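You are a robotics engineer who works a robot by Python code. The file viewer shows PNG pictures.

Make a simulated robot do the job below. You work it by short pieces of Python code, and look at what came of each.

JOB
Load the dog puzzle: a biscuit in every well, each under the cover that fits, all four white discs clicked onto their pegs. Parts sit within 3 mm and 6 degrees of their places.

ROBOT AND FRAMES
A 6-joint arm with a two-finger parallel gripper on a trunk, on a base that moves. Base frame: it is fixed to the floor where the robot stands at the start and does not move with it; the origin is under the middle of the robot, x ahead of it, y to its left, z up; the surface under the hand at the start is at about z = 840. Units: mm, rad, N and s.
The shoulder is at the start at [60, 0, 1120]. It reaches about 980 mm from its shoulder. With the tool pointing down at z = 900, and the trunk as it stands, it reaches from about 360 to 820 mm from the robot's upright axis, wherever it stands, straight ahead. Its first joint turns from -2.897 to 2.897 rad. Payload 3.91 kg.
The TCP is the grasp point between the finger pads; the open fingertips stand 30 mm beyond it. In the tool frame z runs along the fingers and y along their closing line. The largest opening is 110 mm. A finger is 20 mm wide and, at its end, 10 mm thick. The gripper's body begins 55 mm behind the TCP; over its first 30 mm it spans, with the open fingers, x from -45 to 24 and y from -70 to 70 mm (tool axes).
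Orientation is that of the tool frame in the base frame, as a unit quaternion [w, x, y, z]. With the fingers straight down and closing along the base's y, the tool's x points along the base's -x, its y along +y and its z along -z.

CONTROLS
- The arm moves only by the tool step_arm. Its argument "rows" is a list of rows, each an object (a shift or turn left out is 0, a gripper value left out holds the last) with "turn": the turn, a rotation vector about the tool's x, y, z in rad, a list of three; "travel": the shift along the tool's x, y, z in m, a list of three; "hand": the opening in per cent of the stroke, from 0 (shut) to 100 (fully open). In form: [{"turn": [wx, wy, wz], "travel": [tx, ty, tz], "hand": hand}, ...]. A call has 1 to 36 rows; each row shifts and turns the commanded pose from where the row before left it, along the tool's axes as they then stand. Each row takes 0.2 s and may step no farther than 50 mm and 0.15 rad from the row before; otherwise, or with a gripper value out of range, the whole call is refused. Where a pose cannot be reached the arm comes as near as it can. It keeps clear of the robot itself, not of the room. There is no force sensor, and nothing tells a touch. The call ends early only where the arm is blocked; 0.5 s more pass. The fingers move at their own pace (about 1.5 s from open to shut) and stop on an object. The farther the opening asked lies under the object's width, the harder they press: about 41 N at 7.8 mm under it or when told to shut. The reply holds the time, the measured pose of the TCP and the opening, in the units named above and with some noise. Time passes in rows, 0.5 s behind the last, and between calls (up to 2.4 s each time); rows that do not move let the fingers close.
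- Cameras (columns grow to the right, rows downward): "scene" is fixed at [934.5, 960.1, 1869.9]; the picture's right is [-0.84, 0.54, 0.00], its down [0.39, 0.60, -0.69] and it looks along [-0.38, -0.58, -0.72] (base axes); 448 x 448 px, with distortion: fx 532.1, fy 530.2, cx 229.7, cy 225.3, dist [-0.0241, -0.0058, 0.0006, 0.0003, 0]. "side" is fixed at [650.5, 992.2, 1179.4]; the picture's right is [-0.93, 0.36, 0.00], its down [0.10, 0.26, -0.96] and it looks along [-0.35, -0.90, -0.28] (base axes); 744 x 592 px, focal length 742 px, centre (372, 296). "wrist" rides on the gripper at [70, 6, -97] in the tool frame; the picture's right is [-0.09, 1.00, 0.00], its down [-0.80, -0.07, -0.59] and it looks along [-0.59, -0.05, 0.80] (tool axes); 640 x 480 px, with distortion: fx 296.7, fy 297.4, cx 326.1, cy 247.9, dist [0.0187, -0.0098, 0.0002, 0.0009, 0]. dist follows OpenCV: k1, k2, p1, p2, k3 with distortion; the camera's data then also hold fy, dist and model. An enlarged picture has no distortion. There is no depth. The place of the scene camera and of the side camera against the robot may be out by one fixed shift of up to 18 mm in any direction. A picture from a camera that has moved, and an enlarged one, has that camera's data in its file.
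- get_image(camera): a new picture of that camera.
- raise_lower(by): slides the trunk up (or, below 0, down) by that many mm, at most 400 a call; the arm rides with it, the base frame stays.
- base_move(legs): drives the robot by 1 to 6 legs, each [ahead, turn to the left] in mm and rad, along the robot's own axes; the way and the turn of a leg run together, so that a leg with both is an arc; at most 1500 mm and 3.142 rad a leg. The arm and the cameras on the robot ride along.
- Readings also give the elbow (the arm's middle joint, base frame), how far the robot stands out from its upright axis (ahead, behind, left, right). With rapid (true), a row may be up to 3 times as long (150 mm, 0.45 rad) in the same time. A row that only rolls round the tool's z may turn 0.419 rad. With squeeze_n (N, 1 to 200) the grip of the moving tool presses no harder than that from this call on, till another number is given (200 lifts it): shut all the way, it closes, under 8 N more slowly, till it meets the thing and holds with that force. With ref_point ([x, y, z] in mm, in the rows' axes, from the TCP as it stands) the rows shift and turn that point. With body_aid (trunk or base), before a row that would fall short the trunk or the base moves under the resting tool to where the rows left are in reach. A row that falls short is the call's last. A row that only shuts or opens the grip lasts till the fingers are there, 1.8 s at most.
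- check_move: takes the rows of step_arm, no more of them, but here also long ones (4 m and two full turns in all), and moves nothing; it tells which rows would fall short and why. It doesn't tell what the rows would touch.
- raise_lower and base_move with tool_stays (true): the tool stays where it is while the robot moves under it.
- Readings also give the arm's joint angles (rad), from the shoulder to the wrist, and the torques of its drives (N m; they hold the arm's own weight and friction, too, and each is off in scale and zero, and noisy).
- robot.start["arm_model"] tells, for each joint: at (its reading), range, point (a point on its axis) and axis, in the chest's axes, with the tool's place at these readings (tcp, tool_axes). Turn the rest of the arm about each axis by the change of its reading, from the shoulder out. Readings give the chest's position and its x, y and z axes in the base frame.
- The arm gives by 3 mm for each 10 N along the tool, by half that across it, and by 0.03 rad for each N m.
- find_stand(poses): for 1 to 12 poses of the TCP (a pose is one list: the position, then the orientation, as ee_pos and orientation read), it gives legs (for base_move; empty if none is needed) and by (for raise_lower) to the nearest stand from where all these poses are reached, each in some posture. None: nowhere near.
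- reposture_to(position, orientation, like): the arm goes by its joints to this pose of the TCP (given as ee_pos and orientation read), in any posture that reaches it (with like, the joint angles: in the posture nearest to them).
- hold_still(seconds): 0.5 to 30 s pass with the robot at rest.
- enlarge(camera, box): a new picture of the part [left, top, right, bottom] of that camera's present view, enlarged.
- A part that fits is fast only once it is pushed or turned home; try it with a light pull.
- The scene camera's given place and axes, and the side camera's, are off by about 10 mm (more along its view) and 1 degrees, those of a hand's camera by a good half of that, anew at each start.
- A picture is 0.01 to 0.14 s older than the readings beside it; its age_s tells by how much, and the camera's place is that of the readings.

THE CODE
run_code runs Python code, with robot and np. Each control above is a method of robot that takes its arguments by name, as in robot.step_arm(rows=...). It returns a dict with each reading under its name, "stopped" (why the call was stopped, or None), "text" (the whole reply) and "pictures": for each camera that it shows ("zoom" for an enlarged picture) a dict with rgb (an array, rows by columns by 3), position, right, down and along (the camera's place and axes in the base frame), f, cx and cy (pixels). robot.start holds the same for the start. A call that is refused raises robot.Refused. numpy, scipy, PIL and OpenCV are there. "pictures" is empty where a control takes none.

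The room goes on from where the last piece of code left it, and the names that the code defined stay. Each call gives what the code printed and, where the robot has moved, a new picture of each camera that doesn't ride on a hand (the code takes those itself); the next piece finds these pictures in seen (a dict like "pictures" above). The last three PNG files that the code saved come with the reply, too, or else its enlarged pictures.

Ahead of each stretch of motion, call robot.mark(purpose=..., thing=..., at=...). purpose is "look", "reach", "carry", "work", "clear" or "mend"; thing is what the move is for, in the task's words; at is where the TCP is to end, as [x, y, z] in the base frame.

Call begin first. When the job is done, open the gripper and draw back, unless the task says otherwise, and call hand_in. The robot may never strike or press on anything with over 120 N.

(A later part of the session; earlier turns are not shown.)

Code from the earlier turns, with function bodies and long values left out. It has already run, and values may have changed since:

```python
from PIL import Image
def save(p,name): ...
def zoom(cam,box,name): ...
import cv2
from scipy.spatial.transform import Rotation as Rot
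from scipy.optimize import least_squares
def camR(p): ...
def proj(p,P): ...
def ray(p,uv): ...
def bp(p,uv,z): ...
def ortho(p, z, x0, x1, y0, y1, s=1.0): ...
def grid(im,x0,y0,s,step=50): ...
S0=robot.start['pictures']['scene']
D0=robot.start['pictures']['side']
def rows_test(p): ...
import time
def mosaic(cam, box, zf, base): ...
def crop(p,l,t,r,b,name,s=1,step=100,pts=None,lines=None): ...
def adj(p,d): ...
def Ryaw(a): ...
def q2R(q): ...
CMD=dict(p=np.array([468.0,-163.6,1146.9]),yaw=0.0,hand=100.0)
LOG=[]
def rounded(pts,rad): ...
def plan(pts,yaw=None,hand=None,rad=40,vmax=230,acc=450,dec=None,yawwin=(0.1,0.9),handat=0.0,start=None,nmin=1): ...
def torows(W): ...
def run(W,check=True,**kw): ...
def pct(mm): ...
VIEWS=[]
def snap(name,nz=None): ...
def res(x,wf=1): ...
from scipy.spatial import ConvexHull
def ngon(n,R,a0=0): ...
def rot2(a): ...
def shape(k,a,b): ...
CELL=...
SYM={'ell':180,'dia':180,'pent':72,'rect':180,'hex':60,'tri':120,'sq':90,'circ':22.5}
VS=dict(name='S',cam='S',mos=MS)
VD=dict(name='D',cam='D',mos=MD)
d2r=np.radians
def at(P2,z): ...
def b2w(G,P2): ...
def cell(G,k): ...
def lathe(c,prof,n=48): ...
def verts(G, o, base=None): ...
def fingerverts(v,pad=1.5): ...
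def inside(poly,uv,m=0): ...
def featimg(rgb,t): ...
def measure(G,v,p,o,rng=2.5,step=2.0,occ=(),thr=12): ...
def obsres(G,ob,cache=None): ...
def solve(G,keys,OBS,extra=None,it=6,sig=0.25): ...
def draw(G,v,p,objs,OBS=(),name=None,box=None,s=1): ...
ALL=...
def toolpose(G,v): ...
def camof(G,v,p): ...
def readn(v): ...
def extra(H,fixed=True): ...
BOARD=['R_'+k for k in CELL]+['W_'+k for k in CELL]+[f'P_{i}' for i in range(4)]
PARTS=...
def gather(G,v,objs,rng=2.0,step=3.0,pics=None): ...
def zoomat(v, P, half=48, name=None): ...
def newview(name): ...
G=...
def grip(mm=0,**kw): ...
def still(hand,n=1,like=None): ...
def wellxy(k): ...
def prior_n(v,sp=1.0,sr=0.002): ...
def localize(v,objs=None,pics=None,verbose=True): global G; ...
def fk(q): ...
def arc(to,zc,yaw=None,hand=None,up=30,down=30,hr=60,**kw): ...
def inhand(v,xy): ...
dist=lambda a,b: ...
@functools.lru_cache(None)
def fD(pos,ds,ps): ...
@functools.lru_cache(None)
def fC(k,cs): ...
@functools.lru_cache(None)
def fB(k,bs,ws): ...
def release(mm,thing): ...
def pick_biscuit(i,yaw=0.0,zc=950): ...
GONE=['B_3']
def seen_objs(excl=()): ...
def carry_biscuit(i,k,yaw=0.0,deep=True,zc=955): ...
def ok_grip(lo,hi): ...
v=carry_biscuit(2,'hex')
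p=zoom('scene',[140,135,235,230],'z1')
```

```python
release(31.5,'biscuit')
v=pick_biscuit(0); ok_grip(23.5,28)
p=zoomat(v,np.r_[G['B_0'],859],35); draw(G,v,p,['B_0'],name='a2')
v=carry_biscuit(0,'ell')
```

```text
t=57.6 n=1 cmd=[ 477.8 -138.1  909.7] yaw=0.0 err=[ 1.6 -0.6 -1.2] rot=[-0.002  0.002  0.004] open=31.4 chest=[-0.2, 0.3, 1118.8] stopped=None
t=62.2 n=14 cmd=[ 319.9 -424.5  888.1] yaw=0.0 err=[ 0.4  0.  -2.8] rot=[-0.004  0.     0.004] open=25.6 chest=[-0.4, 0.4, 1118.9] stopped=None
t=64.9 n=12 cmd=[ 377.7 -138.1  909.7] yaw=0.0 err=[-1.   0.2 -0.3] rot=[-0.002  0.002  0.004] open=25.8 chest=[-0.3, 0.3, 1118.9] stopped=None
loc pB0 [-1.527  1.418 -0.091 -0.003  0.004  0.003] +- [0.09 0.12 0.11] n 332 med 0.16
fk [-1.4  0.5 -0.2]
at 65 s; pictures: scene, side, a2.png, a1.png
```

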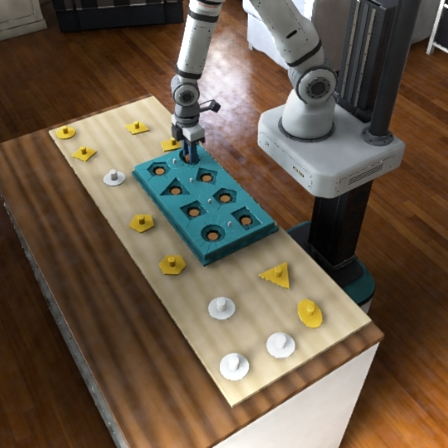

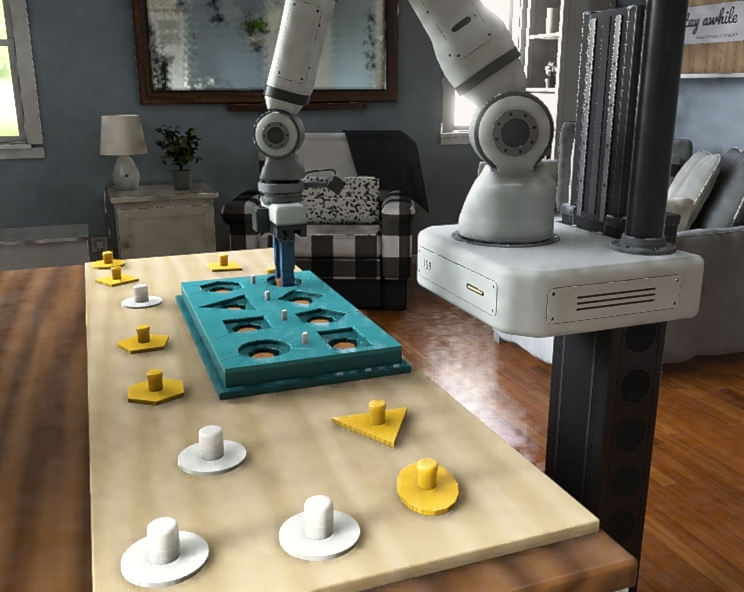

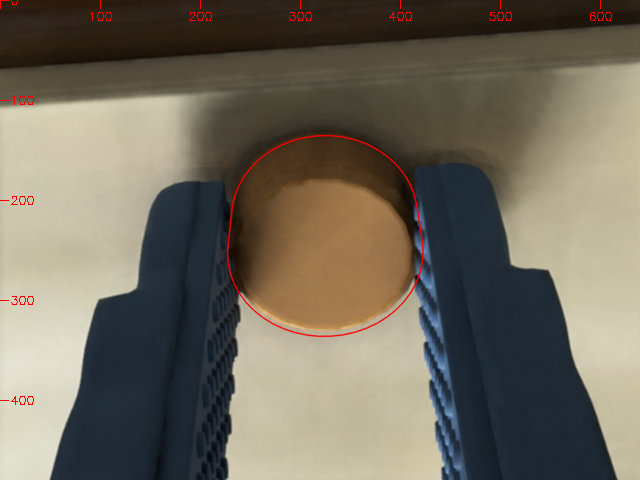

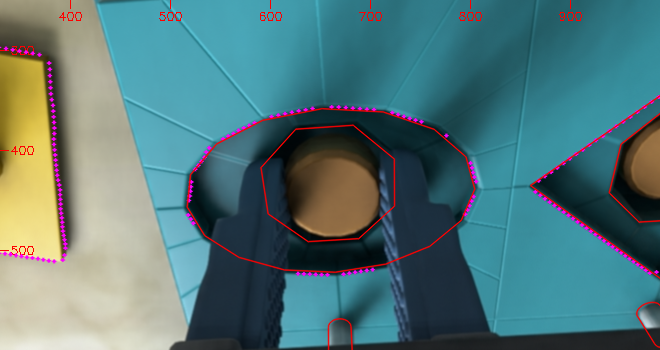

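```python
JI=[0,1,3,4,5,6]
def ik(p,Rt,q0):
    def f(x):
        q=np.zeros(7); q[JI]=x; t,Rr=fk(q)
        return np.r_[t+[0,0,1119.5]-p,Rot.from_matrix(Rr@Rt.T).as_rotvec()*300]
    q=np.zeros(7); q[JI]=least_squares(f,np.array(q0)[JI]).x; return q
for vv in VIEWS:
    rd=vv['read']; q=np.array(rd['joint angles']); c=vv['cmd']
    qc=ik(c['p'],Ryaw(c['yaw']),q); qu=ik(c['p']+[0,0,10],Ryaw(c['yaw']),q)
    tp,Rt=toolpose(G,vv); qv=ik(tp,Rt,q)
    print(f"{vv['name']:6s}",c['p'].round(),'read-cmd',((q-qc)[JI]*1000).round(1),'vis-cmd',((qv-qc)[JI]*1000).round(1),'down10',((qc-qu)[JI]*1000).round(),'n',G['n_'+vv['name']][:3].round(1))
```

```text
start  [ 468. -164. 1147.] read-cmd [ 0.9 -0.9  0.5  0.  -0.1 -0.9] vis-cmd [-0.9 -0.2 -0.2  0.   1.3  0.4] down10 [ -0.  10.  16.  -0. -26.   0.] n [-0.   0.4  0.1]
mid1   [ 432.   60. 1040.] read-cmd [-4.   0.9  2.  -3.  -1.3  6. ] vis-cmd [-5.5  2.9 -1.8 -1.8  1.4  6. ] down10 [ -0.  19.  10.   0. -29.   0.] n [ 0.   1.9 -0.6]
hB3    [415. 254. 922.] read-cmd [ 0.1 -0.8  1.9  1.9 -0.6 -1.8] vis-cmd [ 0.3 -1.  -0.4  3.8  3.2 -4.4] down10 [ -0.  23.   1.   0. -23.  -0.] n [-0.4  0.   0.5]
gB3    [415. 254. 888.] read-cmd [-0.7  2.7 -4.  -2.2  3.8  3.1] vis-cmd [-3.   3.1 -6.6 -4.6  7.   7.3] down10 [ -0.  24.  -2.   0. -22.  -0.] n [ 0.6  1.6 -0.2]
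pB3    [379. 162. 910.] read-cmd [  1.9  -0.6   1.5   6.8  -2.4 -10.7] vis-cmd [  1.3  -0.5   0.6  10.6  -0.6 -15.1] down10 [ -0.  28.   0.   0. -28.  -0.] n [-0.2  0.1  0.1]
gB7    [336. 443. 888.] read-cmd [ 0.5  0.4  1.   1.8 -2.9 -3.4] vis-cmd [-1.   2.9 -1.4  3.3 -2.7 -5.8] down10 [ -0.  20.  -1.   0. -18.  -0.] n [-0.4  0.9 -1.2]
pB7    [378.  62. 910.] read-cmd [  6.1  -0.2   0.8   6.9  -0.2 -17. ] vis-cmd [  4.5  -0.3  -1.1   9.    3.2 -17.2] down10 [ -0.  31.   0.   0. -31.  -0.] n [ 0.2 -1.   0.2]
gB4    [497. 272. 888.] read-cmd [ 1.4  0.6  1.2  1.9 -1.3 -6.3] vis-cmd [ 1.4  0.3  1.2  4.7 -1.7 -9.5] down10 [ -0.  20.  -1.   0. -19.  -0.] n [-0.2 -0.4 -0.4]
pB4    [478. 162. 910.] read-cmd [ 0.3  1.9 -3.7  2.9  2.4 -7.3] vis-cmd [ 0.1  2.6 -6.4  5.2  4.7 -8.7] down10 [ -0.  22.   0.   0. -22.  -0.] n [1.6 1.1 0.1]
gB6    [641. 381. 888.] read-cmd [ 1.2  3.7 -6.9  1.9  3.7 -6.2] vis-cmd [  0.9   5.8 -10.3   3.5   5.8  -7.3] down10 [ -0.  15.  -2.   0. -13.   0.] n [ 1.2  0.8 -0.7]
pB6    [478.  62. 910.] read-cmd [ 0.7  1.7 -2.5  2.   1.4 -7.6] vis-cmd [ 0.7  2.3 -5.1  2.3  4.2 -7.5] down10 [ -0.  24.   0.   0. -24.  -0.] n [ 1.4  0.1 -0.1]
gB5    [621. 266. 888.] read-cmd [ 0.2  2.8 -5.5  1.9  6.2 -6.2] vis-cmd [ 1.5  1.9 -4.7  1.7  8.9 -7.7] down10 [ -0.  17.  -2.   0. -15.  -0.] n [ 0.1 -0.7  0.2]
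pB5    [378. -38. 910.] read-cmd [ 3.3  1.8 -3.9 -4.9  7.5 -1.3] vis-cmd [ 2.   1.5 -6.1 -4.7 12.  -2.8] down10 [ -0.  31.   0.  -0. -31.   0.] n [ 0.5 -0.9  0.3]
gB1    [581. -80. 888.] read-cmd [-0.5  1.1  1.2 -9.  -4.8  5.5] vis-cmd [-0.2  0.8  1.8 -6.5 -4.1  0.7] down10 [ -0.  20.  -1.  -0. -18.   0.] n [-0.3 -0.5 -0.8]
pB1    [478. -38. 916.] read-cmd [-1.5  2.8 -6.5 -5.   4.2  3.4] vis-cmd [-2.6  2.9 -7.8 -5.5  6.9  3.8] down10 [ -0.  24.   0.  -0. -24.   0.] n [2.2 0.4 0.2]
gB2    [627. -87. 888.] read-cmd [-2.3  3.6 -6.8 -3.   5.7  2.2] vis-cmd [-1.2  3.8 -8.7 -4.3  8.   0.4] down10 [ -0.  18.  -1.  -0. -17.   0.] n [ 1.6 -0.1  0.1]
pB2    [ 478. -138.  910.] read-cmd [ 0.1  1.  -3.5 -4.9  2.9  0.8] vis-cmd [-0.6  1.8 -5.1 -4.8  5.   1.4] down10 [ -0.  23.   0.  -0. -23.   0.] n [ 1.2 -0.6  0.2]
gB0    [ 320. -425.  888.] read-cmd [-0.1  2.9 -0.2 -2.8 -4.1 -0.1] vis-cmd [-1.9  4.5 -0.6 -5.8 -5.2  3.2] down10 [  0.  21.  -1.  -0. -19.   0.] n [ 0.5 -0.  -2.1]
pB0    [ 378. -138.  910.] read-cmd [ -1.6  -1.1   4.2 -11.9  -2.6   9.4] vis-cmd [ -4.4  -1.4   4.2 -15.2  -0.3  15.9] down10 [  0.  29.   0.  -0. -29.   0.] n [-1.5  1.4 -0.1]
at 65 s; pictures: none, as the robot has not moved
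```

```python
_old=featimg
def featimg(rgb,t):
    a=rgb.astype(np.float32)
    if t in 'RW': return -np.log(a[...,2]+15)*150
    return _old(rgb,t)
for vv in [VS,VD]+VIEWS:
    for p in [vv.get('mos'),vv.get('full')]+vv.get('zooms',[]):
        if p: 
            for k in [k for k in p if k[0]=='_']: del p[k]
use=[vv for vv in VIEWS if 'mos' in vv]
for vv in VIEWS: vv['use']='mos' in vv
static=[o for o in BOARD+PARTS if o[0] not in 'BW']
OBS1=[]
for vv in [VS,VD]+use:
    early=vv['name'] in('S','D','start','mid1','hB3')
    OBS1+=gather(G,vv,BOARD+PARTS if early else static,1.2,3.0)
keys=[k for k in G if not k.startswith('n_') or k[2:] in [u['name'] for u in use]]
t=time.time(); G2,a,b,sd=solve(G,keys,OBS1,extra,it=2); print(len(a),np.median(np.abs(a)),time.time()-t)
for k in keys: print(k,G2[k].round(3),'d',(G2[k]-G[k]).round(3))
G=G2
```

```text
9923 0.09043696500805544 10.958796262741089
board [427.794  11.791 883.637   0.   ] d [ 0.011 -0.269 -0.397  0.   ]
bdim [105.    200.      1.001] d [ 0.  0. -0.]
zt [852.281] d [-0.345]
cS [ 1.141  0.939 10.595  0.006 -0.005  0.005] d [-0.818 -0.217 -0.639 -0.    -0.     0.   ]
cD [ 0.46  -7.81   6.104 -0.003 -0.002  0.008] d [-0.525 -0.465 -0.492 -0.    -0.     0.   ]
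cW [ 16.178  -2.121 -20.293   0.001   0.006  -0.01 ] d [-0.006 -0.012  0.05  -0.    -0.    -0.   ]
r_sq [27.75  0.  ] d [0.005 0.   ]
r_rect [24.221 37.757] d [-0.036 -0.002]
r_hex [35.383  0.   ] d [-0.01  0.  ]
r_tri [49.529  0.   ] d [-0.051  0.   ]
r_pent [36.887  0.   ] d [-0.027  0.   ]
r_dia [36.274 44.217] d [-0.023  0.081]
r_circ [31.77  0.  ] d [-0.004  0.   ]
r_ell [26.781 40.702] d [0.031 0.077]
cov [5.214] d [0.006]
knob [ 8.579 26.544] d [ 0.045 -0.06 ]
bis [13.848 12.421  1.514] d [-0.003  0.003  0.014]
disc [31.251  3.389] d [-0.003 -0.007]
hub [11.024 29.924] d [-0.003 -0.008]
peg [ 3.788 14.112  0.   ] d [ 0.054 -0.013  0.   ]
well [18.858  5.984] d [-0.005 -0.025]
s_ell [26.216 39.932] d [-0.024 -0.042]
s_dia [35.158 42.843] d [-0.015  0.014]
s_pent [35.838  0.   ] d [-0.016  0.   ]
s_rect [23.313 37.025] d [-0.074 -0.165]
s_hex [34.384  0.   ] d [-0.051  0.   ]
s_tri [48.079  0.   ] d [-0.065  0.   ]
s_sq [26.907  0.   ] d [-0.012  0.   ]
s_circ [30.796  0.   ] d [-0.068  0.   ]
n_start [-0.003  0.229 -0.262  0.     0.001  0.001] d [ 0.043 -0.201 -0.402 -0.     0.     0.   ]
n_mid1 [ 0.018  1.609 -0.97  -0.002  0.002  0.001] d [-0.012 -0.254 -0.373 -0.     0.     0.   ]
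C_dia [ 431.293 -390.91     0.731] d [ 0.211 -0.152 -0.001]
C_sq [ 624.853 -358.772    0.501] d [ 0.133 -0.147  0.   ]
C_rect [ 371.974 -251.004    1.315] d [ 0.3   -0.306 -0.001]
C_circ [ 635.116 -490.378    0.143] d [ 0.191 -0.096  0.009]
C_pent [606.059   4.405   0.378] d [-0.02  -0.213  0.001]
C_hex [605.928 176.397  -0.079] d [-0.055 -0.278 -0.   ]
C_tri [403.8   343.789  -0.564] d [-0.047 -0.38   0.001]
C_ell [408.254 473.403  -0.279] d [-0.122 -0.37   0.001]
D_0 [ 594.263 -203.371] d [ 0.07  -0.171]
D_1 [570.928 350.993] d [-0.18  -0.315]
D_2 [513.49  503.879] d [-0.205 -0.35 ]
D_3 [627.351 492.6  ] d [-0.248 -0.308]
B_0 [ 320.186 -424.697] d [ 0.282 -0.173]
B_1 [581.207 -80.397] d [ 0.024 -0.194]
B_2 [626.749 -87.241] d [ 0.012 -0.179]
B_3 [414.948 253.268] d [-0.056 -0.315]
B_4 [497.262 271.729] d [-0.102 -0.297]
B_5 [621.336 265.553] d [-0.145 -0.264]
B_6 [640.525 380.346] d [-0.202 -0.282]
B_7 [336.359 442.318] d [-0.09  -0.386]
fp [0.971 9.321] d [-0.011 -0.003]
n_hB3 [-0.388 -0.294  0.125  0.     0.002  0.001] d [-0.027 -0.322 -0.366 -0.    -0.     0.   ]
n_gB3 [ 0.484  1.309 -0.51  -0.003  0.003  0.   ] d [-0.11  -0.27  -0.324  0.     0.001  0.   ]
n_pB3 [-0.24  -0.24  -0.243  0.003  0.001  0.004] d [-0.073 -0.325 -0.343 -0.     0.     0.   ]
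n_gB7 [-0.641  0.695 -1.274  0.002  0.001  0.004] d [-0.224 -0.245 -0.086 -0.     0.     0.   ]
n_pB7 [ 0.212 -1.277 -0.114  0.001  0.002  0.004] d [-0.012 -0.28  -0.356 -0.     0.     0.   ]
n_pB4 [ 1.476  0.842 -0.239  0.001  0.002  0.004] d [-0.084 -0.236 -0.336 -0.     0.     0.   ]
n_pB6 [ 1.317 -0.154 -0.421  0.     0.002  0.005] d [-0.048 -0.241 -0.351 -0.     0.     0.   ]
n_pB5 [ 0.483 -1.162 -0.081 -0.001  0.007  0.005] d [-0.014 -0.248 -0.334 -0.    -0.     0.   ]
n_pB1 [ 2.195  0.197 -0.168 -0.002  0.002  0.004] d [ 0.014 -0.237 -0.38  -0.    -0.     0.   ]
n_pB2 [ 1.219 -0.753 -0.148 -0.002  0.002  0.004] d [ 0.04  -0.199 -0.351 -0.     0.     0.   ]
n_pB0 [-1.387  1.06  -0.415 -0.002  0.004  0.004] d [ 0.14  -0.358 -0.325  0.    -0.     0.001]
at 65 s; pictures: none, as the robot has not moved
```

```python
_verts0=verts
def verts(G,o):
    V=_verts0(G,o); t=o[0]
    if t in 'CK':
        c=G['C'+o[1:]]
        if len(c)>4: 
            o_=np.array([c[0],c[1],c[3]]); V=(V-o_)@Rot.from_rotvec([c[4],c[5],0]).as_matrix().T+o_
    if t in 'DH':
        c=G['D'+o[1:]]
        if len(c)>3: V=(V-c[:3])@Rot.from_rotvec([c[3],c[4],0]).as_matrix().T+c[:3]
    return V
def obstacles(excl):
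    O=[]
    zb=G['board'][2]
    for i in range(4): O.append((f'P_{i}',verts(G,f'P_{i}')))
    for o in PARTS:
        if o[0]!='B' and o[1:] != excl[1:] or (o[0]!='B' and (o[0] in 'CK')!=(excl[0] in 'CK')): O.append((o,verts(G,o)))
    O.append(('board',verts(G,'O_')))
    return [(n,cv2.convexHull(V[:,:2].astype(np.float32)),V[:,2].max()) for n,V in O]
def clearance(W,held,drop,skip=()):
    # least gap (mm) of fingers and of the held part to the other things, along the rows
    O=[o for o in obstacles(held) if o[0] not in skip]; out={}
    seq=[dict(CMD)]+W; Vh=None
    if drop is not None:
        V=verts(G,held)[:,:2]; Vh=(V-CMD['p'][:2])@rot2(-CMD['yaw']).T; Vh=Vh[ConvexHull(Vh).vertices]
        Vh=np.vstack([Vh*(1-s)+np.roll(Vh,1,0)*s for s in (0,.25,.5,.75)]+[np.zeros((1,2))]) if len(Vh)<20 else np.vstack([Vh,Vh*.5])
    for a,b in zip(seq,seq[1:]):
        for s in (.25,.5,.75,1):
            p=a['p']*(1-s)+b['p']*s; ya=a['yaw']*(1-s)+b['yaw']*s; h=max(a['hand'],b['hand'],pct(22))*.55
            sets=[('f',np.array([[x,sg*y] for x in (-10,0,10) for y in (h,h+10) for sg in (-1,1)]),p[2]-30)]
            if Vh is not None: sets.append(('h',Vh,p[2]-drop))
            for nm,L,z in sets:
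                Q=L@rot2(ya).T+p[:2]
                for n,poly,zt in O:
                    if z-zt>15 or np.linalg.norm(poly[:,0].mean(0)-p[:2])>(130 if n!='board' else 400): continue
                    d=min(-cv2.pointPolygonTest(poly,(float(q[0]),float(q[1])),True) for q in Q)
                    g=np.hypot(max(d,0),max(z-zt,0)) if max(d,z-zt)>0 else max(d,z-zt)
                    out[nm+':'+n]=min(out.get(nm+':'+n,99),round(float(g),1))
    return {k:v for k,v in out.items() if v<15}
ZC=G['zt'][0]+39.2
def turn_needed(k):
    s=d2r(SYM[k]); return (G['board'][3]-G['C_'+k][2]+s/2)%s-s/2
def pick_cover(k,yaw,zc=955,go=True):
    c=G['C_'+k]; tgt=np.r_[c[:2],ZC]
    W=arc(tgt,zc,yaw=yaw,hand=pct(34),up=26,down=36,handat=0.25)
    cl=clearance(W,'C_'+k,None); print('gaps',cl)
    if not go: return
    robot.mark(purpose='reach',thing=NAME[k]+' cover',at=tgt.tolist())
    W+=still(0,like=W[-1]); run(W,squeeze_n=25)
    v=newview('gC'+k); v['mos']=mosaic('wrist',[0,0,640,300],2,v['full']); return v
NAME=dict(rect='rectangular',tri='triangular',pent='pentagonal',ell='oval',dia='diamond',sq='square',hex='hexagonal',circ='round')
print({k:round(np.degrees(turn_needed(k)),1) for k in CELL})
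release(32,'biscuit')
v=pick_cover('rect',d2r(38))
OB=localize(v,seen_objs(('C_rect','K_rect')))
draw(G,v,v['mos'],ALL[:-8],OB,name='a1')
p=zoom('scene',[120,130,290,280],'z1')
```

```text
{'ell': np.float64(16.0), 'dia': np.float64(-41.8), 'pent': np.float64(-21.6), 'rect': np.float64(-75.3), 'hex': np.float64(4.5), 'tri': np.float64(32.4), 'sq': np.float64(-28.7), 'circ': np.float64(-8.2)}
t=65.5 n=1 cmd=[ 377.7 -138.1  909.7] yaw=0.0 err=[-0.8 -0.  -0.3] rot=[-0.002  0.002  0.004] open=31.7 chest=[-0.3, 0.3, 1118.9] stopped=None
gaps {'f:board': -2.4}
t=69.0 n=11 cmd=[ 372.  -251.   891.5] yaw=38.0 err=[ 0.  -0.3 -0.4] rot=[ 0.001 -0.002  0.005] open=16.5 chest=[-0.3, 0.3, 1118.8] stopped=None
loc gCrect [ 0.145  0.494 -0.693  0.001 -0.     0.005] +- [0.39 0.25 0.5 ] n 71 med 0.07
z1 (448, 448, 3) {'position': array([ 934.5,  960.1, 1869.9]), 'right': array([-0.841,  0.541,  0.   ]), 'down': array([ 0.389,  0.605, -0.695]), 'along': array([-0.376, -0.585, -0.719]), 'f': 1399.6, 'cx': 289.1, 'cy': 277.7, 'age_s': 0.095}
at 69 s; pictures: scene, side, a1.png, z1.png
```

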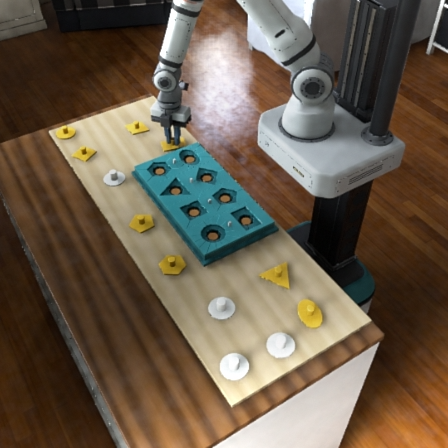

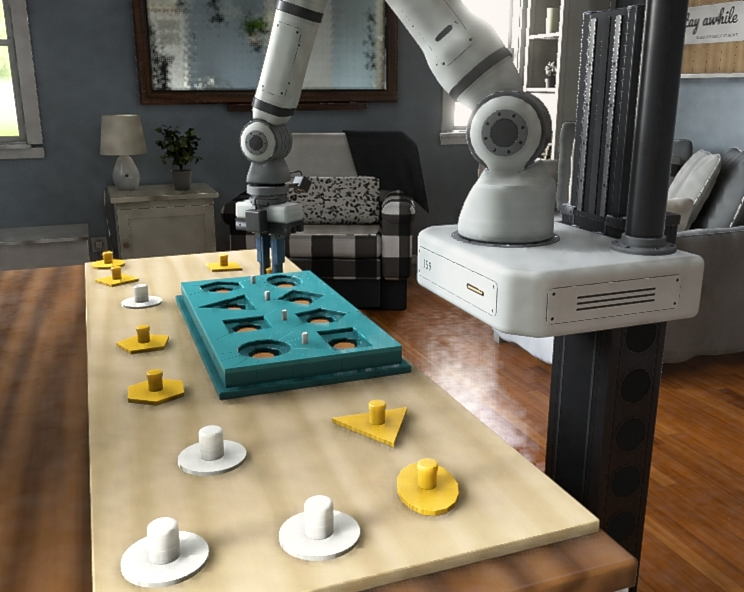

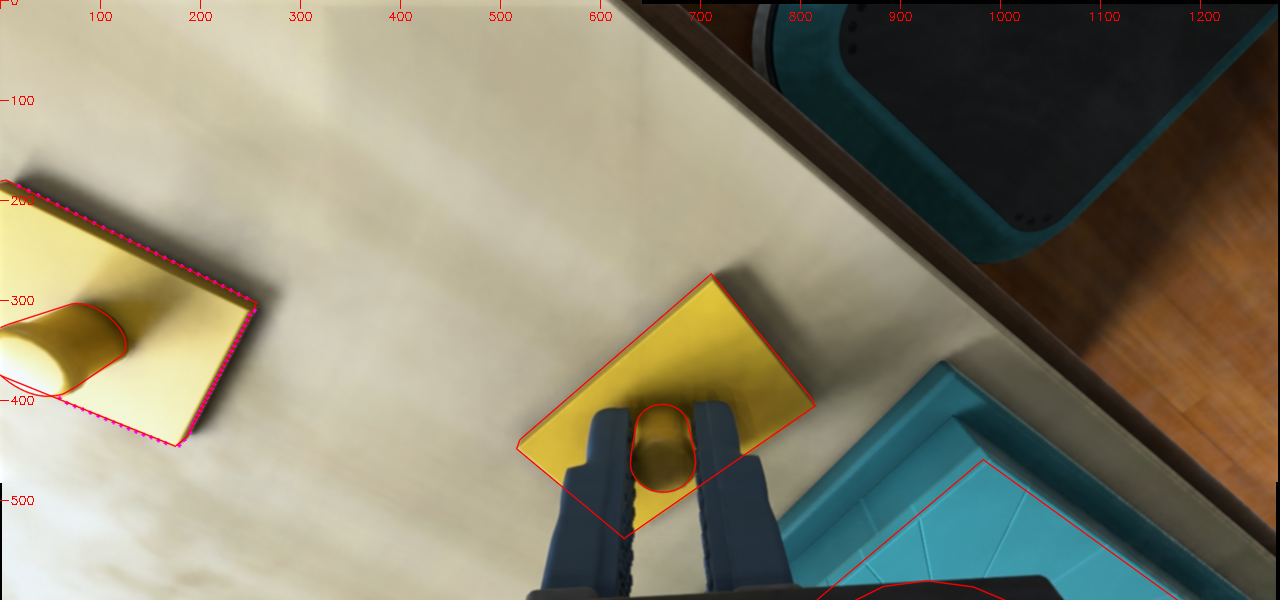

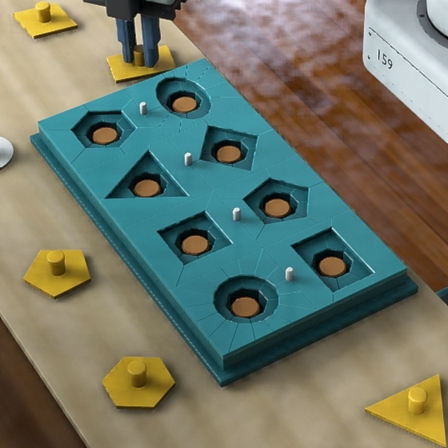

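```python
def fit_part(v,o,pics=None,zsig=0.5,tsig=0.01,objs=None,rngs=(3,1.5,0.8)):
    # pose of a held or placed part in this view
    global G
    c0=G[o].copy(); iz=3 if o[0]=='C' else 2
    def pr(H): 
        c=H[o]; return np.r_[(c[iz]-c0[iz])/zsig,c[iz+1:]/tsig]
    for rng in rngs:
        OB=gather(G,v,objs or [o],rng,1.5,pics=pics)
        G,a,b,sd=solve(G,[o],OB,pr,it=3)
    print('fit',o,G[o].round(3),'+-',sd[o].round(3),'n',len(a),'med',np.median(np.abs(a)).round(2))
    return OB
def full6(o):
    c=G[o]
    if o[0]=='C' and len(c)==3: G[o]=np.r_[c,G['zt'][0],0,0]
    if o[0]=='D' and len(c)==2: G[o]=np.r_[c,G['zt'][0],0,0]
HELD={}
def partpose(o):
    c=G[o]
    if o[0]=='C': return c[[0,1,3]],Rot.from_rotvec([c[4],c[5],0]).as_matrix()@Rot.from_rotvec([0,0,c[2]]).as_matrix()
    return c[:3],Rot.from_rotvec([c[3],c[4],0]).as_matrix()
def note_held(v,o):
    t,Rt=toolpose(G,v); p,Rp=partpose(o); HELD.update(o=o,p=Rt.T@(p-t),R=Rt.T@Rp)
    print('in hand',HELD['p'].round(2))
def set_from_hand(t,Rt):
    o=HELD['o']; p=t+Rt@HELD['p']; Rp=Rt@HELD['R']; z=Rp[:,2]
    if o[0]=='C': G[o]=np.r_[p[:2],np.arctan2(Rp[1,0],Rp[0,0]),p[2],-z[1],z[0]]
    else: G[o]=np.r_[p,-z[1],z[0]]
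ZL=G['board'][2]-G['well'][1]
def carry_cover(k,zc=965,hov=3.5,bias=(0,0)):
    o='C_'+k; yaw=CMD['yaw']+turn_needed(k)
    d=Ryaw(yaw)@HELD['p']; tgt=np.r_[wellxy(k)+bias,G['board'][2]+hov]-d
    W=arc(tgt,zc,yaw=yaw,up=36,down=24,yawwin=(0.1,0.85))
    cl=clearance(W,o,HELD['p'][2]); print('gaps',cl)
    assert all(g>3 for n,g in cl.items() if not n.endswith('board')) and cl.get('h:board',9)>2
    robot.mark(purpose='carry',thing=NAME[k]+' cover',at=(tgt-[0,0,hov+6]).tolist())
    run(W); return look_cover(k,'hC'+k)
def look_cover(k,name,zsig=0.7):
    o='C_'+k; v=newview(name); v['mos']=mosaic('wrist',[0,0,640,300],2,v['full'])
    z=zoomat(v,np.r_[wellxy(k),884],45)
    set_from_hand(*toolpose(G,v))
    objs=seen_objs((o,'K_'+k))
    OB=localize2(v,objs,o,[v['mos']])
    set_from_hand(*toolpose(G,v)); print('pred',G[o].round(3))
    OB+=fit_part(v,o,pics=[z],zsig=zsig)
    note_held(v,o)
    e=G[o][:2]-wellxy(k); print(f"{k}: off {e.round(2)} turn {np.degrees(turn_needed(k)):.2f} deg, above ledge {G[o][3]-ZL:.2f}, tilt {np.degrees(G[o][4:]).round(2)}")
    draw(G,v,v['mos'],[x for x in objs if x[0]!='B']+[o],OB,name='a1'); draw(G,v,z,[o,'R_'+k],OB,name='a2',s=1.5)
    return v
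def localize2(v,objs,held,pics):
    global G
    for rng in (3,1.5,0.8):
        OB=[]
        for p in pics:
            for o in objs:
                occ=[held,{'C':'K','D':'H'}[held[0]]+held[1:]]+[x for x in PLACED_OCC if x[1:]!=o[1:] or o[0] in 'RW' and x[0] in 'KH' or (x[0] in 'DH')!=(o[0] in 'DH') and o[0] not in 'RW']
                if o[0] in 'DH' and o in PLACED_OCC: occ=[x for x in occ if x[0]!='C']
                if o[0] in 'CKDH' and o not in PLACED_OCC: occ=occ+['O_']
                ob=measure(G,v,p,o,rng,2.0,occ=occ)
                if ob: OB.append(ob)
        G,a,b,sd=solve(G,['n_'+v['name']],OB,prior_n(v),it=3)
    print('loc',v['name'],G['n_'+v['name']].round(4),'+-',sd['n_'+v['name']][:3].round(2),'n',len(a),'med',np.median(np.abs(a)).round(2))
    return OB
PLACED_OCC=[]
full6('C_rect'); z=zoomat(v,np.r_[G['C_rect'][:2],857],50)
OB=fit_part(v,'C_rect',pics=[z]); note_held(v,'C_rect')
v=carry_cover('rect')
```

```text
fit C_rect [ 372.162 -250.714    1.315  852.178    0.005    0.   ] +- [0.149 0.145 0.005 0.369 0.008 0.009] n 116 med 0.03
in hand [ 0.11 -0.2  38.61]
gaps {'f:board': 12.1, 'h:board': 3.5}
t=73.2 n=19 cmd=[377.9 162.  925.7] yaw=-37.3 err=[-0.6 -1.  -0.1] rot=[-0.001 -0.004  0.003] open=16.5 chest=[-0.2, 0.4, 1118.8] stopped=None
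loc hCrect [-0.368 -0.549 -0.516 -0.002 -0.002  0.002] +- [0.12 0.14 0.14] n 149 med 0.07
pred [377.418 161.259  -0.002 886.621  -0.     -0.006]
fit C_rect [377.229 161.169   0.001 887.075   0.005  -0.01 ] +- [0.181 0.146 0.005 0.434 0.009 0.009] n 116 med 0.15
in hand [ 0.21 -0.39 38.16]
rect: off [-0.47 -0.7 ] turn -0.06 deg, above ledge 9.42, tilt [ 0.3  -0.57]
at 73 s; pictures: scene, side, a1.png, a2.png
```

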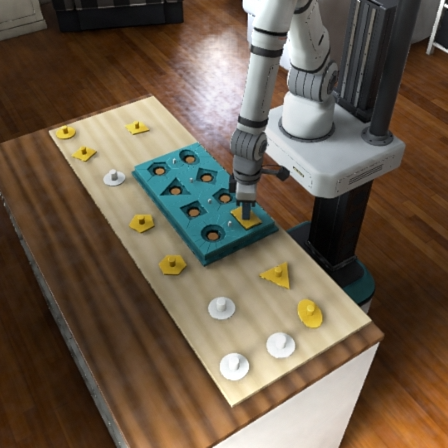

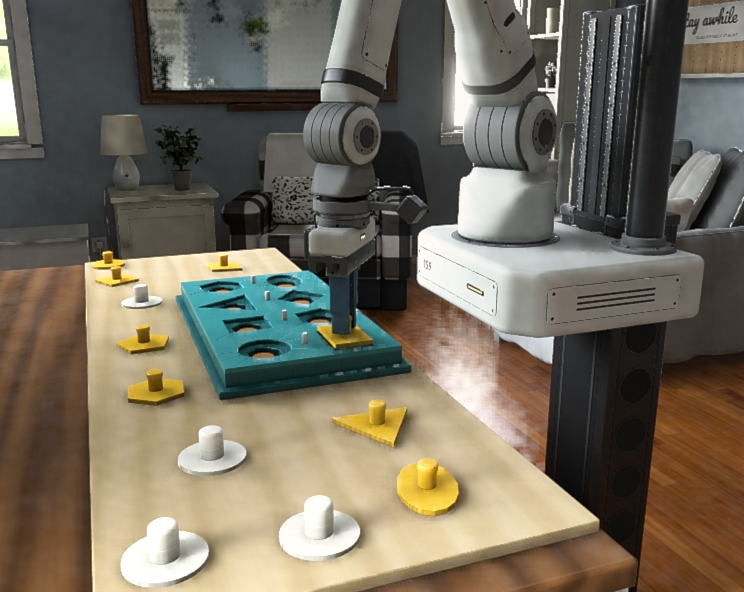

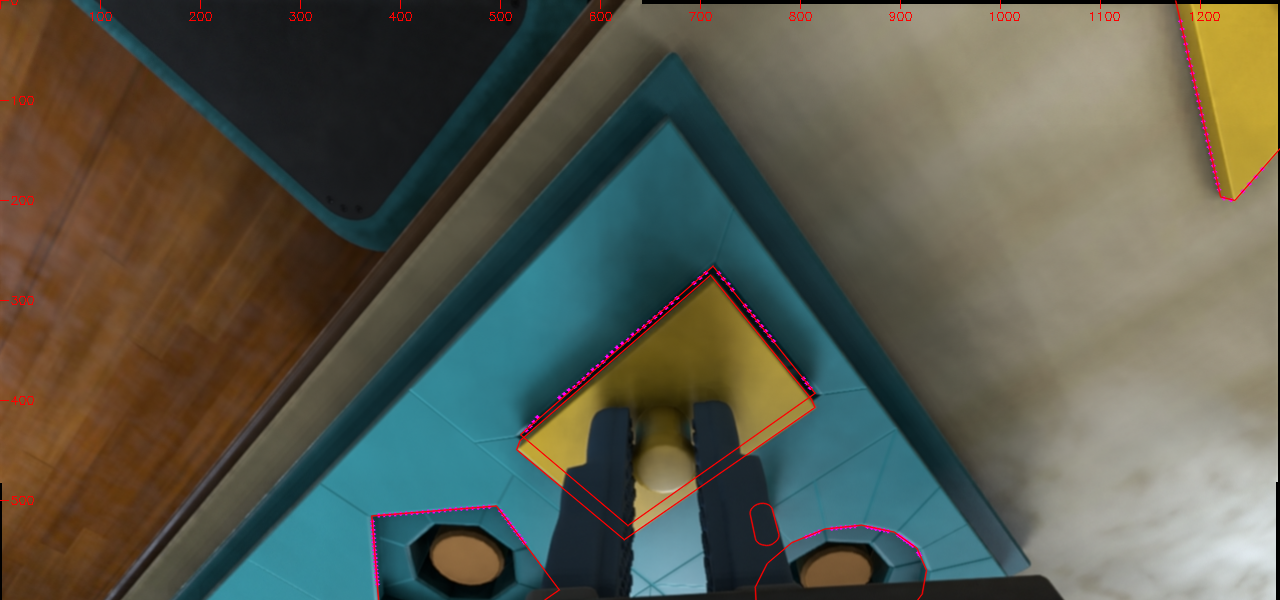

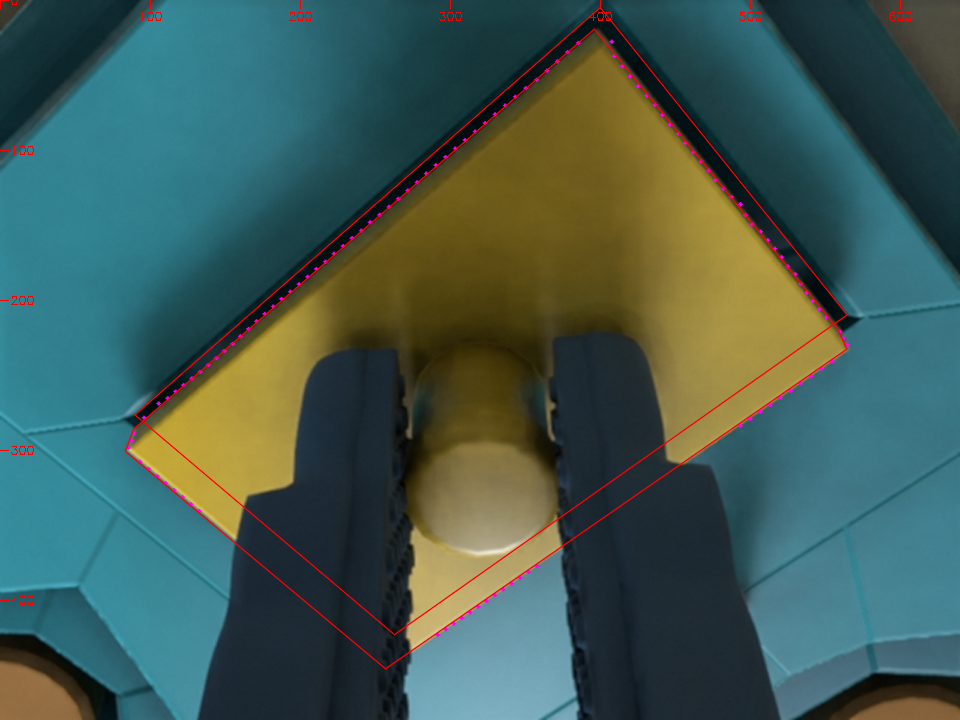

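```python
def lower_cover(k,corr=None,extra_down=0.4):
    o='C_'+k; e=-(G[o][:2]-wellxy(k)) if corr is None else np.array(corr); dy=turn_needed(k); h=G[o][3]-ZL+extra_down
    p=CMD['p']; W=[dict(p=p+np.r_[e*f,-h*g],yaw=CMD['yaw']+dy*f,hand=CMD['hand']) for f,g in ((1,.08),(1,.35),(1,.75),(1,1))]
    run(W); return look_cover(k,'sC'+k+str(len(VIEWS)))
G['C_rect'][3]=886.8
v=lower_cover('rect',corr=(0.4,0.65))
print(LOG[-2][1]['joint torques'],LOG[-1][1]['joint torques'])
p=zoom('side',[290,300,414,399],'z1')
```

```text
t=74.3 n=4 cmd=[378.3 162.6 916.2] yaw=-37.4 err=[0.5 0.6 1.7] rot=[-0.003 -0.003  0.004] open=16.5 chest=[-0.6, 0.2, 1119.0] stopped=None
loc sCrect21 [ 0.102  0.074  1.738 -0.002 -0.003  0.004] +- [0.16 0.19 0.14] n 98 med 0.04
pred [378.114 162.414   0.002 879.783   0.005  -0.01 ]
fit C_rect [379.021 162.316  -0.007 879.765  -0.001   0.004] +- [0.198 0.143 0.005 0.427 0.009 0.008] n 115 med 0.1
in hand [-0.57  0.08 38.18]
rect: off [1.32 0.45] turn 0.45 deg, above ledge 2.11, tilt [-0.05  0.21]
[0.56, -14.12, 0.13, -3.48, 0.16, 0.15, 0.09] [0.67, -11.84, 0.0, -2.68, 0.1, 0.05, 0.14]
z1 (592, 744, 3) {'position': array([ 650.5,  992.2, 1179.4]), 'right': array([-0.933,  0.361,  0.   ]), 'down': array([ 0.1  ,  0.257, -0.961]), 'along': array([-0.347, -0.896, -0.276]), 'f': 4436.8, 'cx': 491.6, 'cy': -23.9, 'age_s': 0.081}
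at 74 s; pictures: scene, side, a1.png, a2.png, z1.png
```

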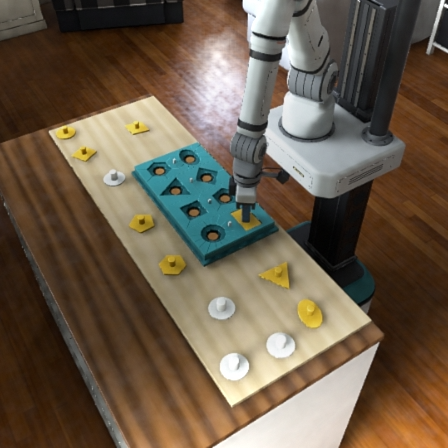

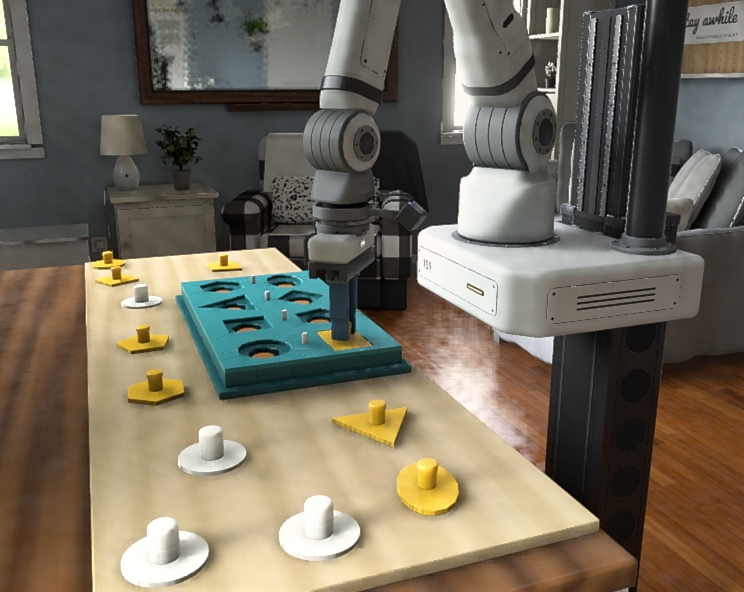

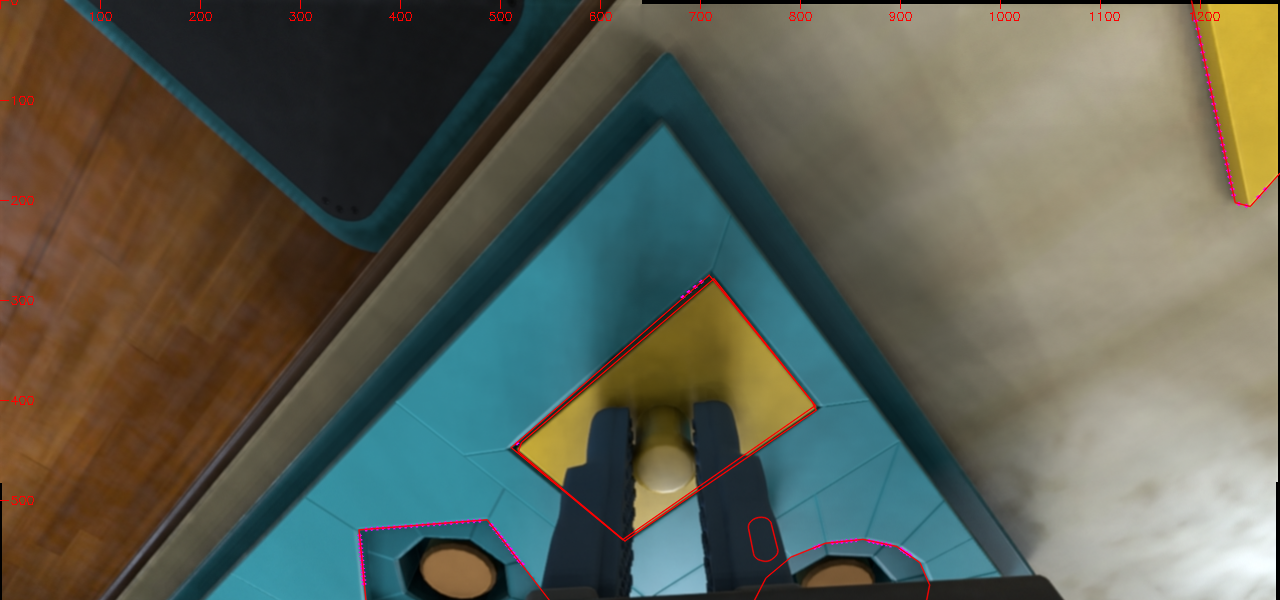

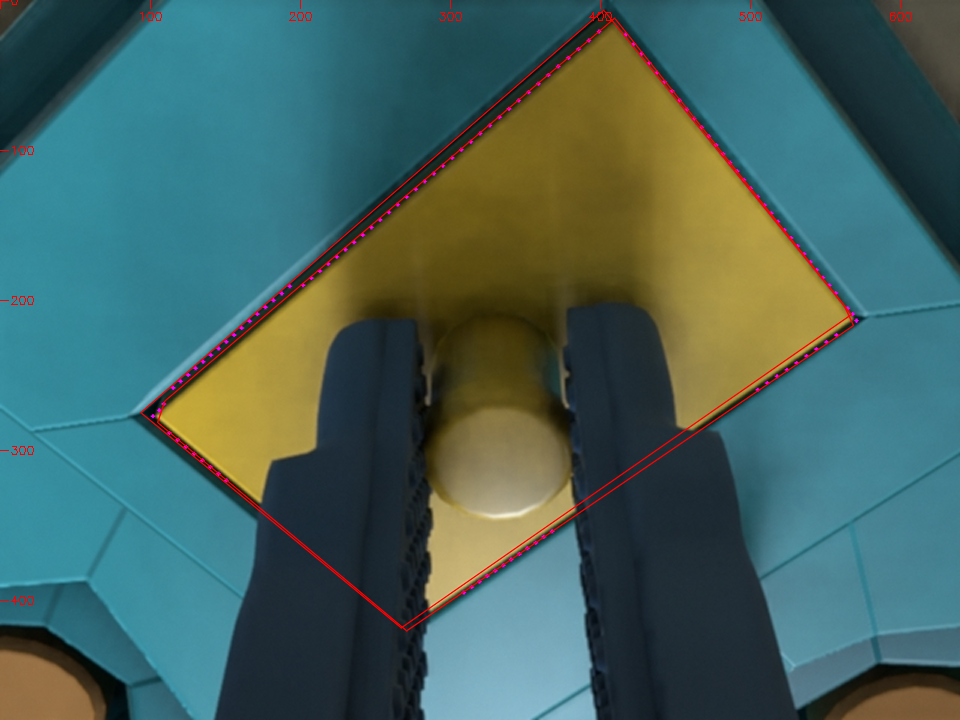

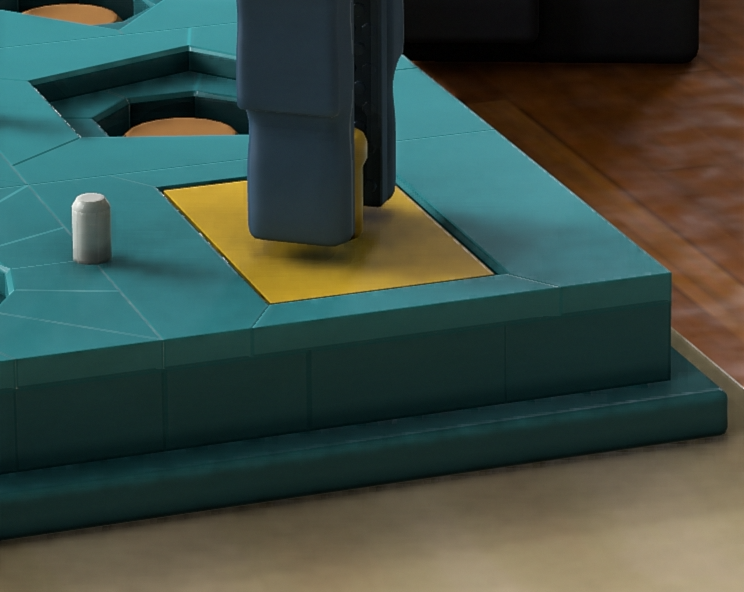

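```python
_verts1=verts
def verts(G,o):
    if o[0]=='T':
        V=_verts1(G,'C'+o[1:]); return V[len(V)//2:]
    return _verts1(G,o)
_f1=featimg
def featimg(rgb,t):
    a=rgb.astype(np.float32)
    if t=='T': return a[...,0]*1.0
    return _f1(rgb,t)
def seated(k):
    G['C_'+k]=np.r_[wellxy(k),G['C_'+k][2]+turn_needed(k),879.2,0,0]; PLACED_OCC.extend(['C_'+k,'K_'+k]); GONE.extend(['C_'+k,'K_'+k])
def fixed_zoom(cam,P,name=None):
    vv=VS if cam=='scene' else VD; base=S0 if cam=='scene' else D0
    uv=proj(camof(G,vv,base),P)[0]; hw,hh=(37,37) if cam=='scene' else (62,49)
    l,t=int(uv[0]-hw),int(uv[1]-hh)
    p=robot.enlarge(camera=cam,box=[l,t,l+2*hw+1,t+2*hh+1])['pictures']['zoom']; p['cx']-=.5; p['cy']-=.5
    return p
def verify_cover(k,name='v1'):
    global G
    o='C_'+k; ps=fixed_zoom('scene',np.r_[wellxy(k),888]); pd=fixed_zoom('side',np.r_[wellxy(k),888])
    for rng in (2.5,1.2):
        OB=[]
        for vv,p in ((VS,ps),(VD,pd)):
            for x,occ in (('T_'+k,['K_'+k]),('K_'+k,[])):
                ob=measure(G,vv,p,x,rng,1.5,occ=occ+[y for y in PLACED_OCC if y[0] in 'KH' and y[1:]!=o[1:]]+[f'P_{i}' for i in range(4)])
                if ob: OB.append(ob)
        G,a,b,sd=solve(G,[o],OB,lambda H:H[o][4:]/0.05,it=3)
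    print(f"verify {k}: off {(G[o][:2]-wellxy(k)).round(2)} turn {np.degrees(turn_needed(k)):.2f} z {G[o][3]:.2f} tilt {np.degrees(G[o][4:]).round(2)} n {len(a)} med {np.median(np.abs(a)):.2f}")
    a=ps['rgb']; b=pd['rgb']; a=cv2.resize(a,(b.shape[0],b.shape[0]),interpolation=cv2.INTER_CUBIC); Image.fromarray(np.hstack([a,b])).save(name+'.png')
def next_cover(prev,k,yaw):
    release(30,NAME[prev]+' cover'); seated(prev)
    v=pick_cover(k,yaw,zc=958); ok_grip(13,19)
    o='C_'+k
    OB=localize2(v,seen_objs((o,'K_'+k)),o,[v['mos']]) if len(gather(G,v,seen_objs((o,'K_'+k))))>0 else []
    full6(o); z=zoomat(v,np.r_[G[o][:2],857],52)
    OB=fit_part(v,o,pics=[z]); note_held(v,o); draw(G,v,z,[o],OB,name='a3')
    verify_cover(prev); return v
v=next_cover('rect','tri',d2r(-16))
```

```text
t=75.1 n=1 cmd=[378.3 162.6 916.2] yaw=-37.4 err=[-0.5  0.4 -0.6] rot=[-0.001 -0.004  0.004] open=30.2 chest=[-0.3, 0.4, 1118.8] stopped=None
gaps {'f:C_rect': 3.9, 'f:K_rect': 2.8, 'f:board': 4.7}
t=78.7 n=11 cmd=[403.8 343.8 891.5] yaw=-16.0 err=[0.8 0.7 0.5] rot=[-0.002  0.     0.004] open=16.3 chest=[-0.3, 0.3, 1118.9] stopped=None
loc gCtri [-0.066  0.622  0.176  0.001 -0.001  0.006] +- [0.13 0.2  0.13] n 134 med 0.15
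fit C_tri [403.472 344.501  -0.564 852.253  -0.      0.   ] +- [0.19  0.148 0.005 0.357 0.009 0.008] n 112 med 0.02
in hand [ 0.3  -0.01 39.4 ]
verify rect: off [0.95 1.03] turn 0.07 z 879.50 tilt [-0.09  0.6 ] n 243 med 0.05
at 79 s; pictures: scene, side, a3.png, v1.png
```

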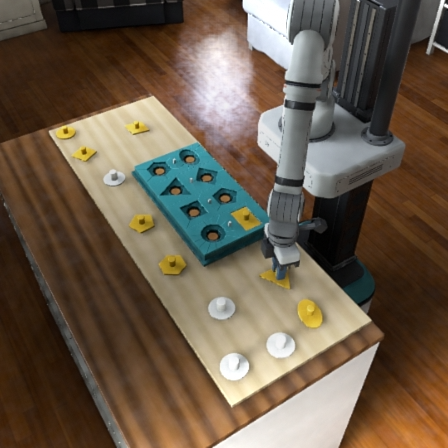

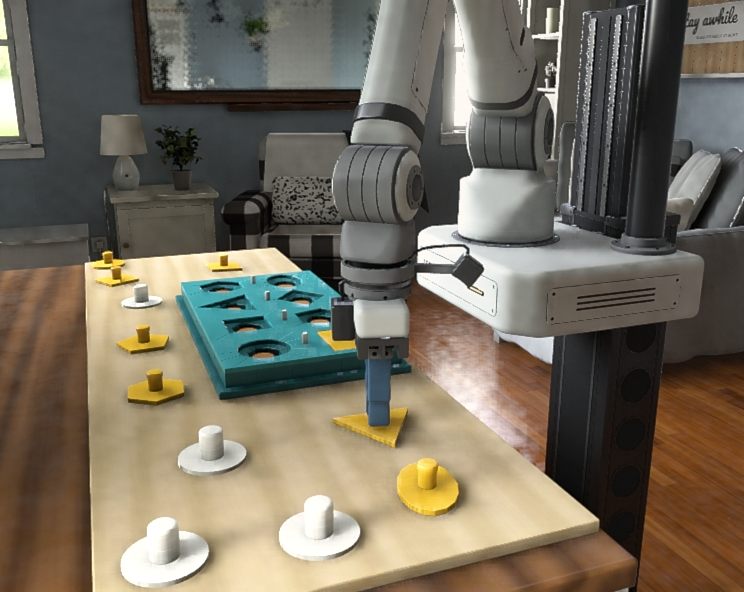

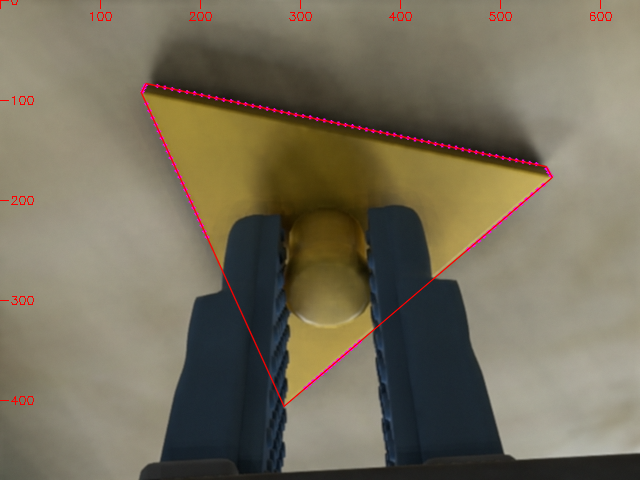

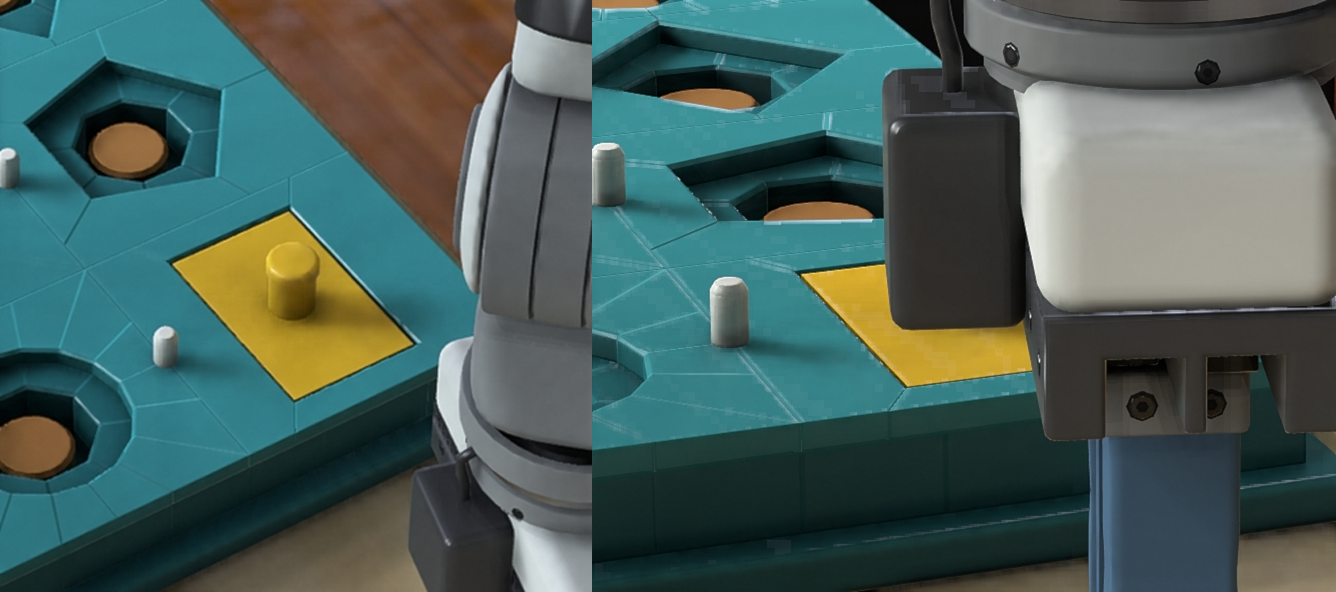

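```python
_verts2=verts
def verts(G,o):
    V=_verts2(G,o)
    if o[0]=='P' and 'pegoff' in G: V=V+G['pegoff']
    return V
G3=dict(G2); G3['pegoff']=np.zeros(3)
for vv in VIEWS: vv['use']=vv in use if False else any(vv is u for u in use)
OB3=[ob for ob in OBS1 if not(ob['o'][0] in 'RW' and ob['v']['cam']!='W')]
keys=[k for k in G3 if not k.startswith('n_') or k[2:] in [u['name'] for u in use]]
G3,a,b,sd=solve(G3,keys,OB3,extra,it=2); print(len(a),np.median(np.abs(a)))
for k in keys:
    if k[:2] not in('n_','B_','D_','C_','s_'): print(k,G3[k].round(3),'d',(G3[k]-G2.get(k,0)).round(3))
vv=[u for u in VIEWS if u['name']=='hB3'][0]
draw(G3,vv,vv['mos'],['R_circ','W_circ','P_3'],name=None)
crop(vv['mos'],160,180,640,620,'a1',s=2.5);
```

```text
8300 0.07820737130374919
board [427.785  11.799 883.563   0.   ] d [-0.01   0.008 -0.074  0.   ]
bdim [105.    200.      1.001] d [ 0.  0. -0.]
zt [852.383] d [0.102]
cS [ 0.303  1.286  9.895  0.005 -0.006  0.005] d [-0.838  0.347 -0.7   -0.001 -0.     0.   ]
cD [ 0.328 -8.002  6.041 -0.003 -0.002  0.008] d [-0.132 -0.191 -0.063 -0.     0.     0.   ]
cW [ 16.19   -2.136 -20.308   0.001   0.006  -0.01 ] d [ 0.012 -0.015 -0.015 -0.     0.    -0.   ]
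r_sq [27.746  0.   ] d [-0.004  0.   ]
r_rect [24.208 37.782] d [-0.013  0.025]
r_hex [35.39  0.  ] d [0.008 0.   ]
r_tri [49.508  0.   ] d [-0.021  0.   ]
r_pent [36.873  0.   ] d [-0.014  0.   ]
r_dia [36.269 44.231] d [-0.004  0.015]
r_circ [31.783  0.   ] d [0.013 0.   ]
r_ell [26.795 40.732] d [0.014 0.031]
cov [5.205] d [-0.01]
knob [ 8.555 26.565] d [-0.024  0.02 ]
bis [13.848 12.483  1.611] d [-0.     0.063  0.097]
disc [31.237  3.398] d [-0.014  0.01 ]
hub [11.015 29.934] d [-0.009  0.01 ]
peg [ 3.915 12.623  0.   ] d [ 0.127 -1.488  0.   ]
well [18.859  5.803] d [ 0.001 -0.181]
fp [0.975 9.323] d [0.005 0.002]
pegoff [-0.029 -0.002  1.456] d [-0.029 -0.002  1.456]
at 79 s; pictures: a1.png
```

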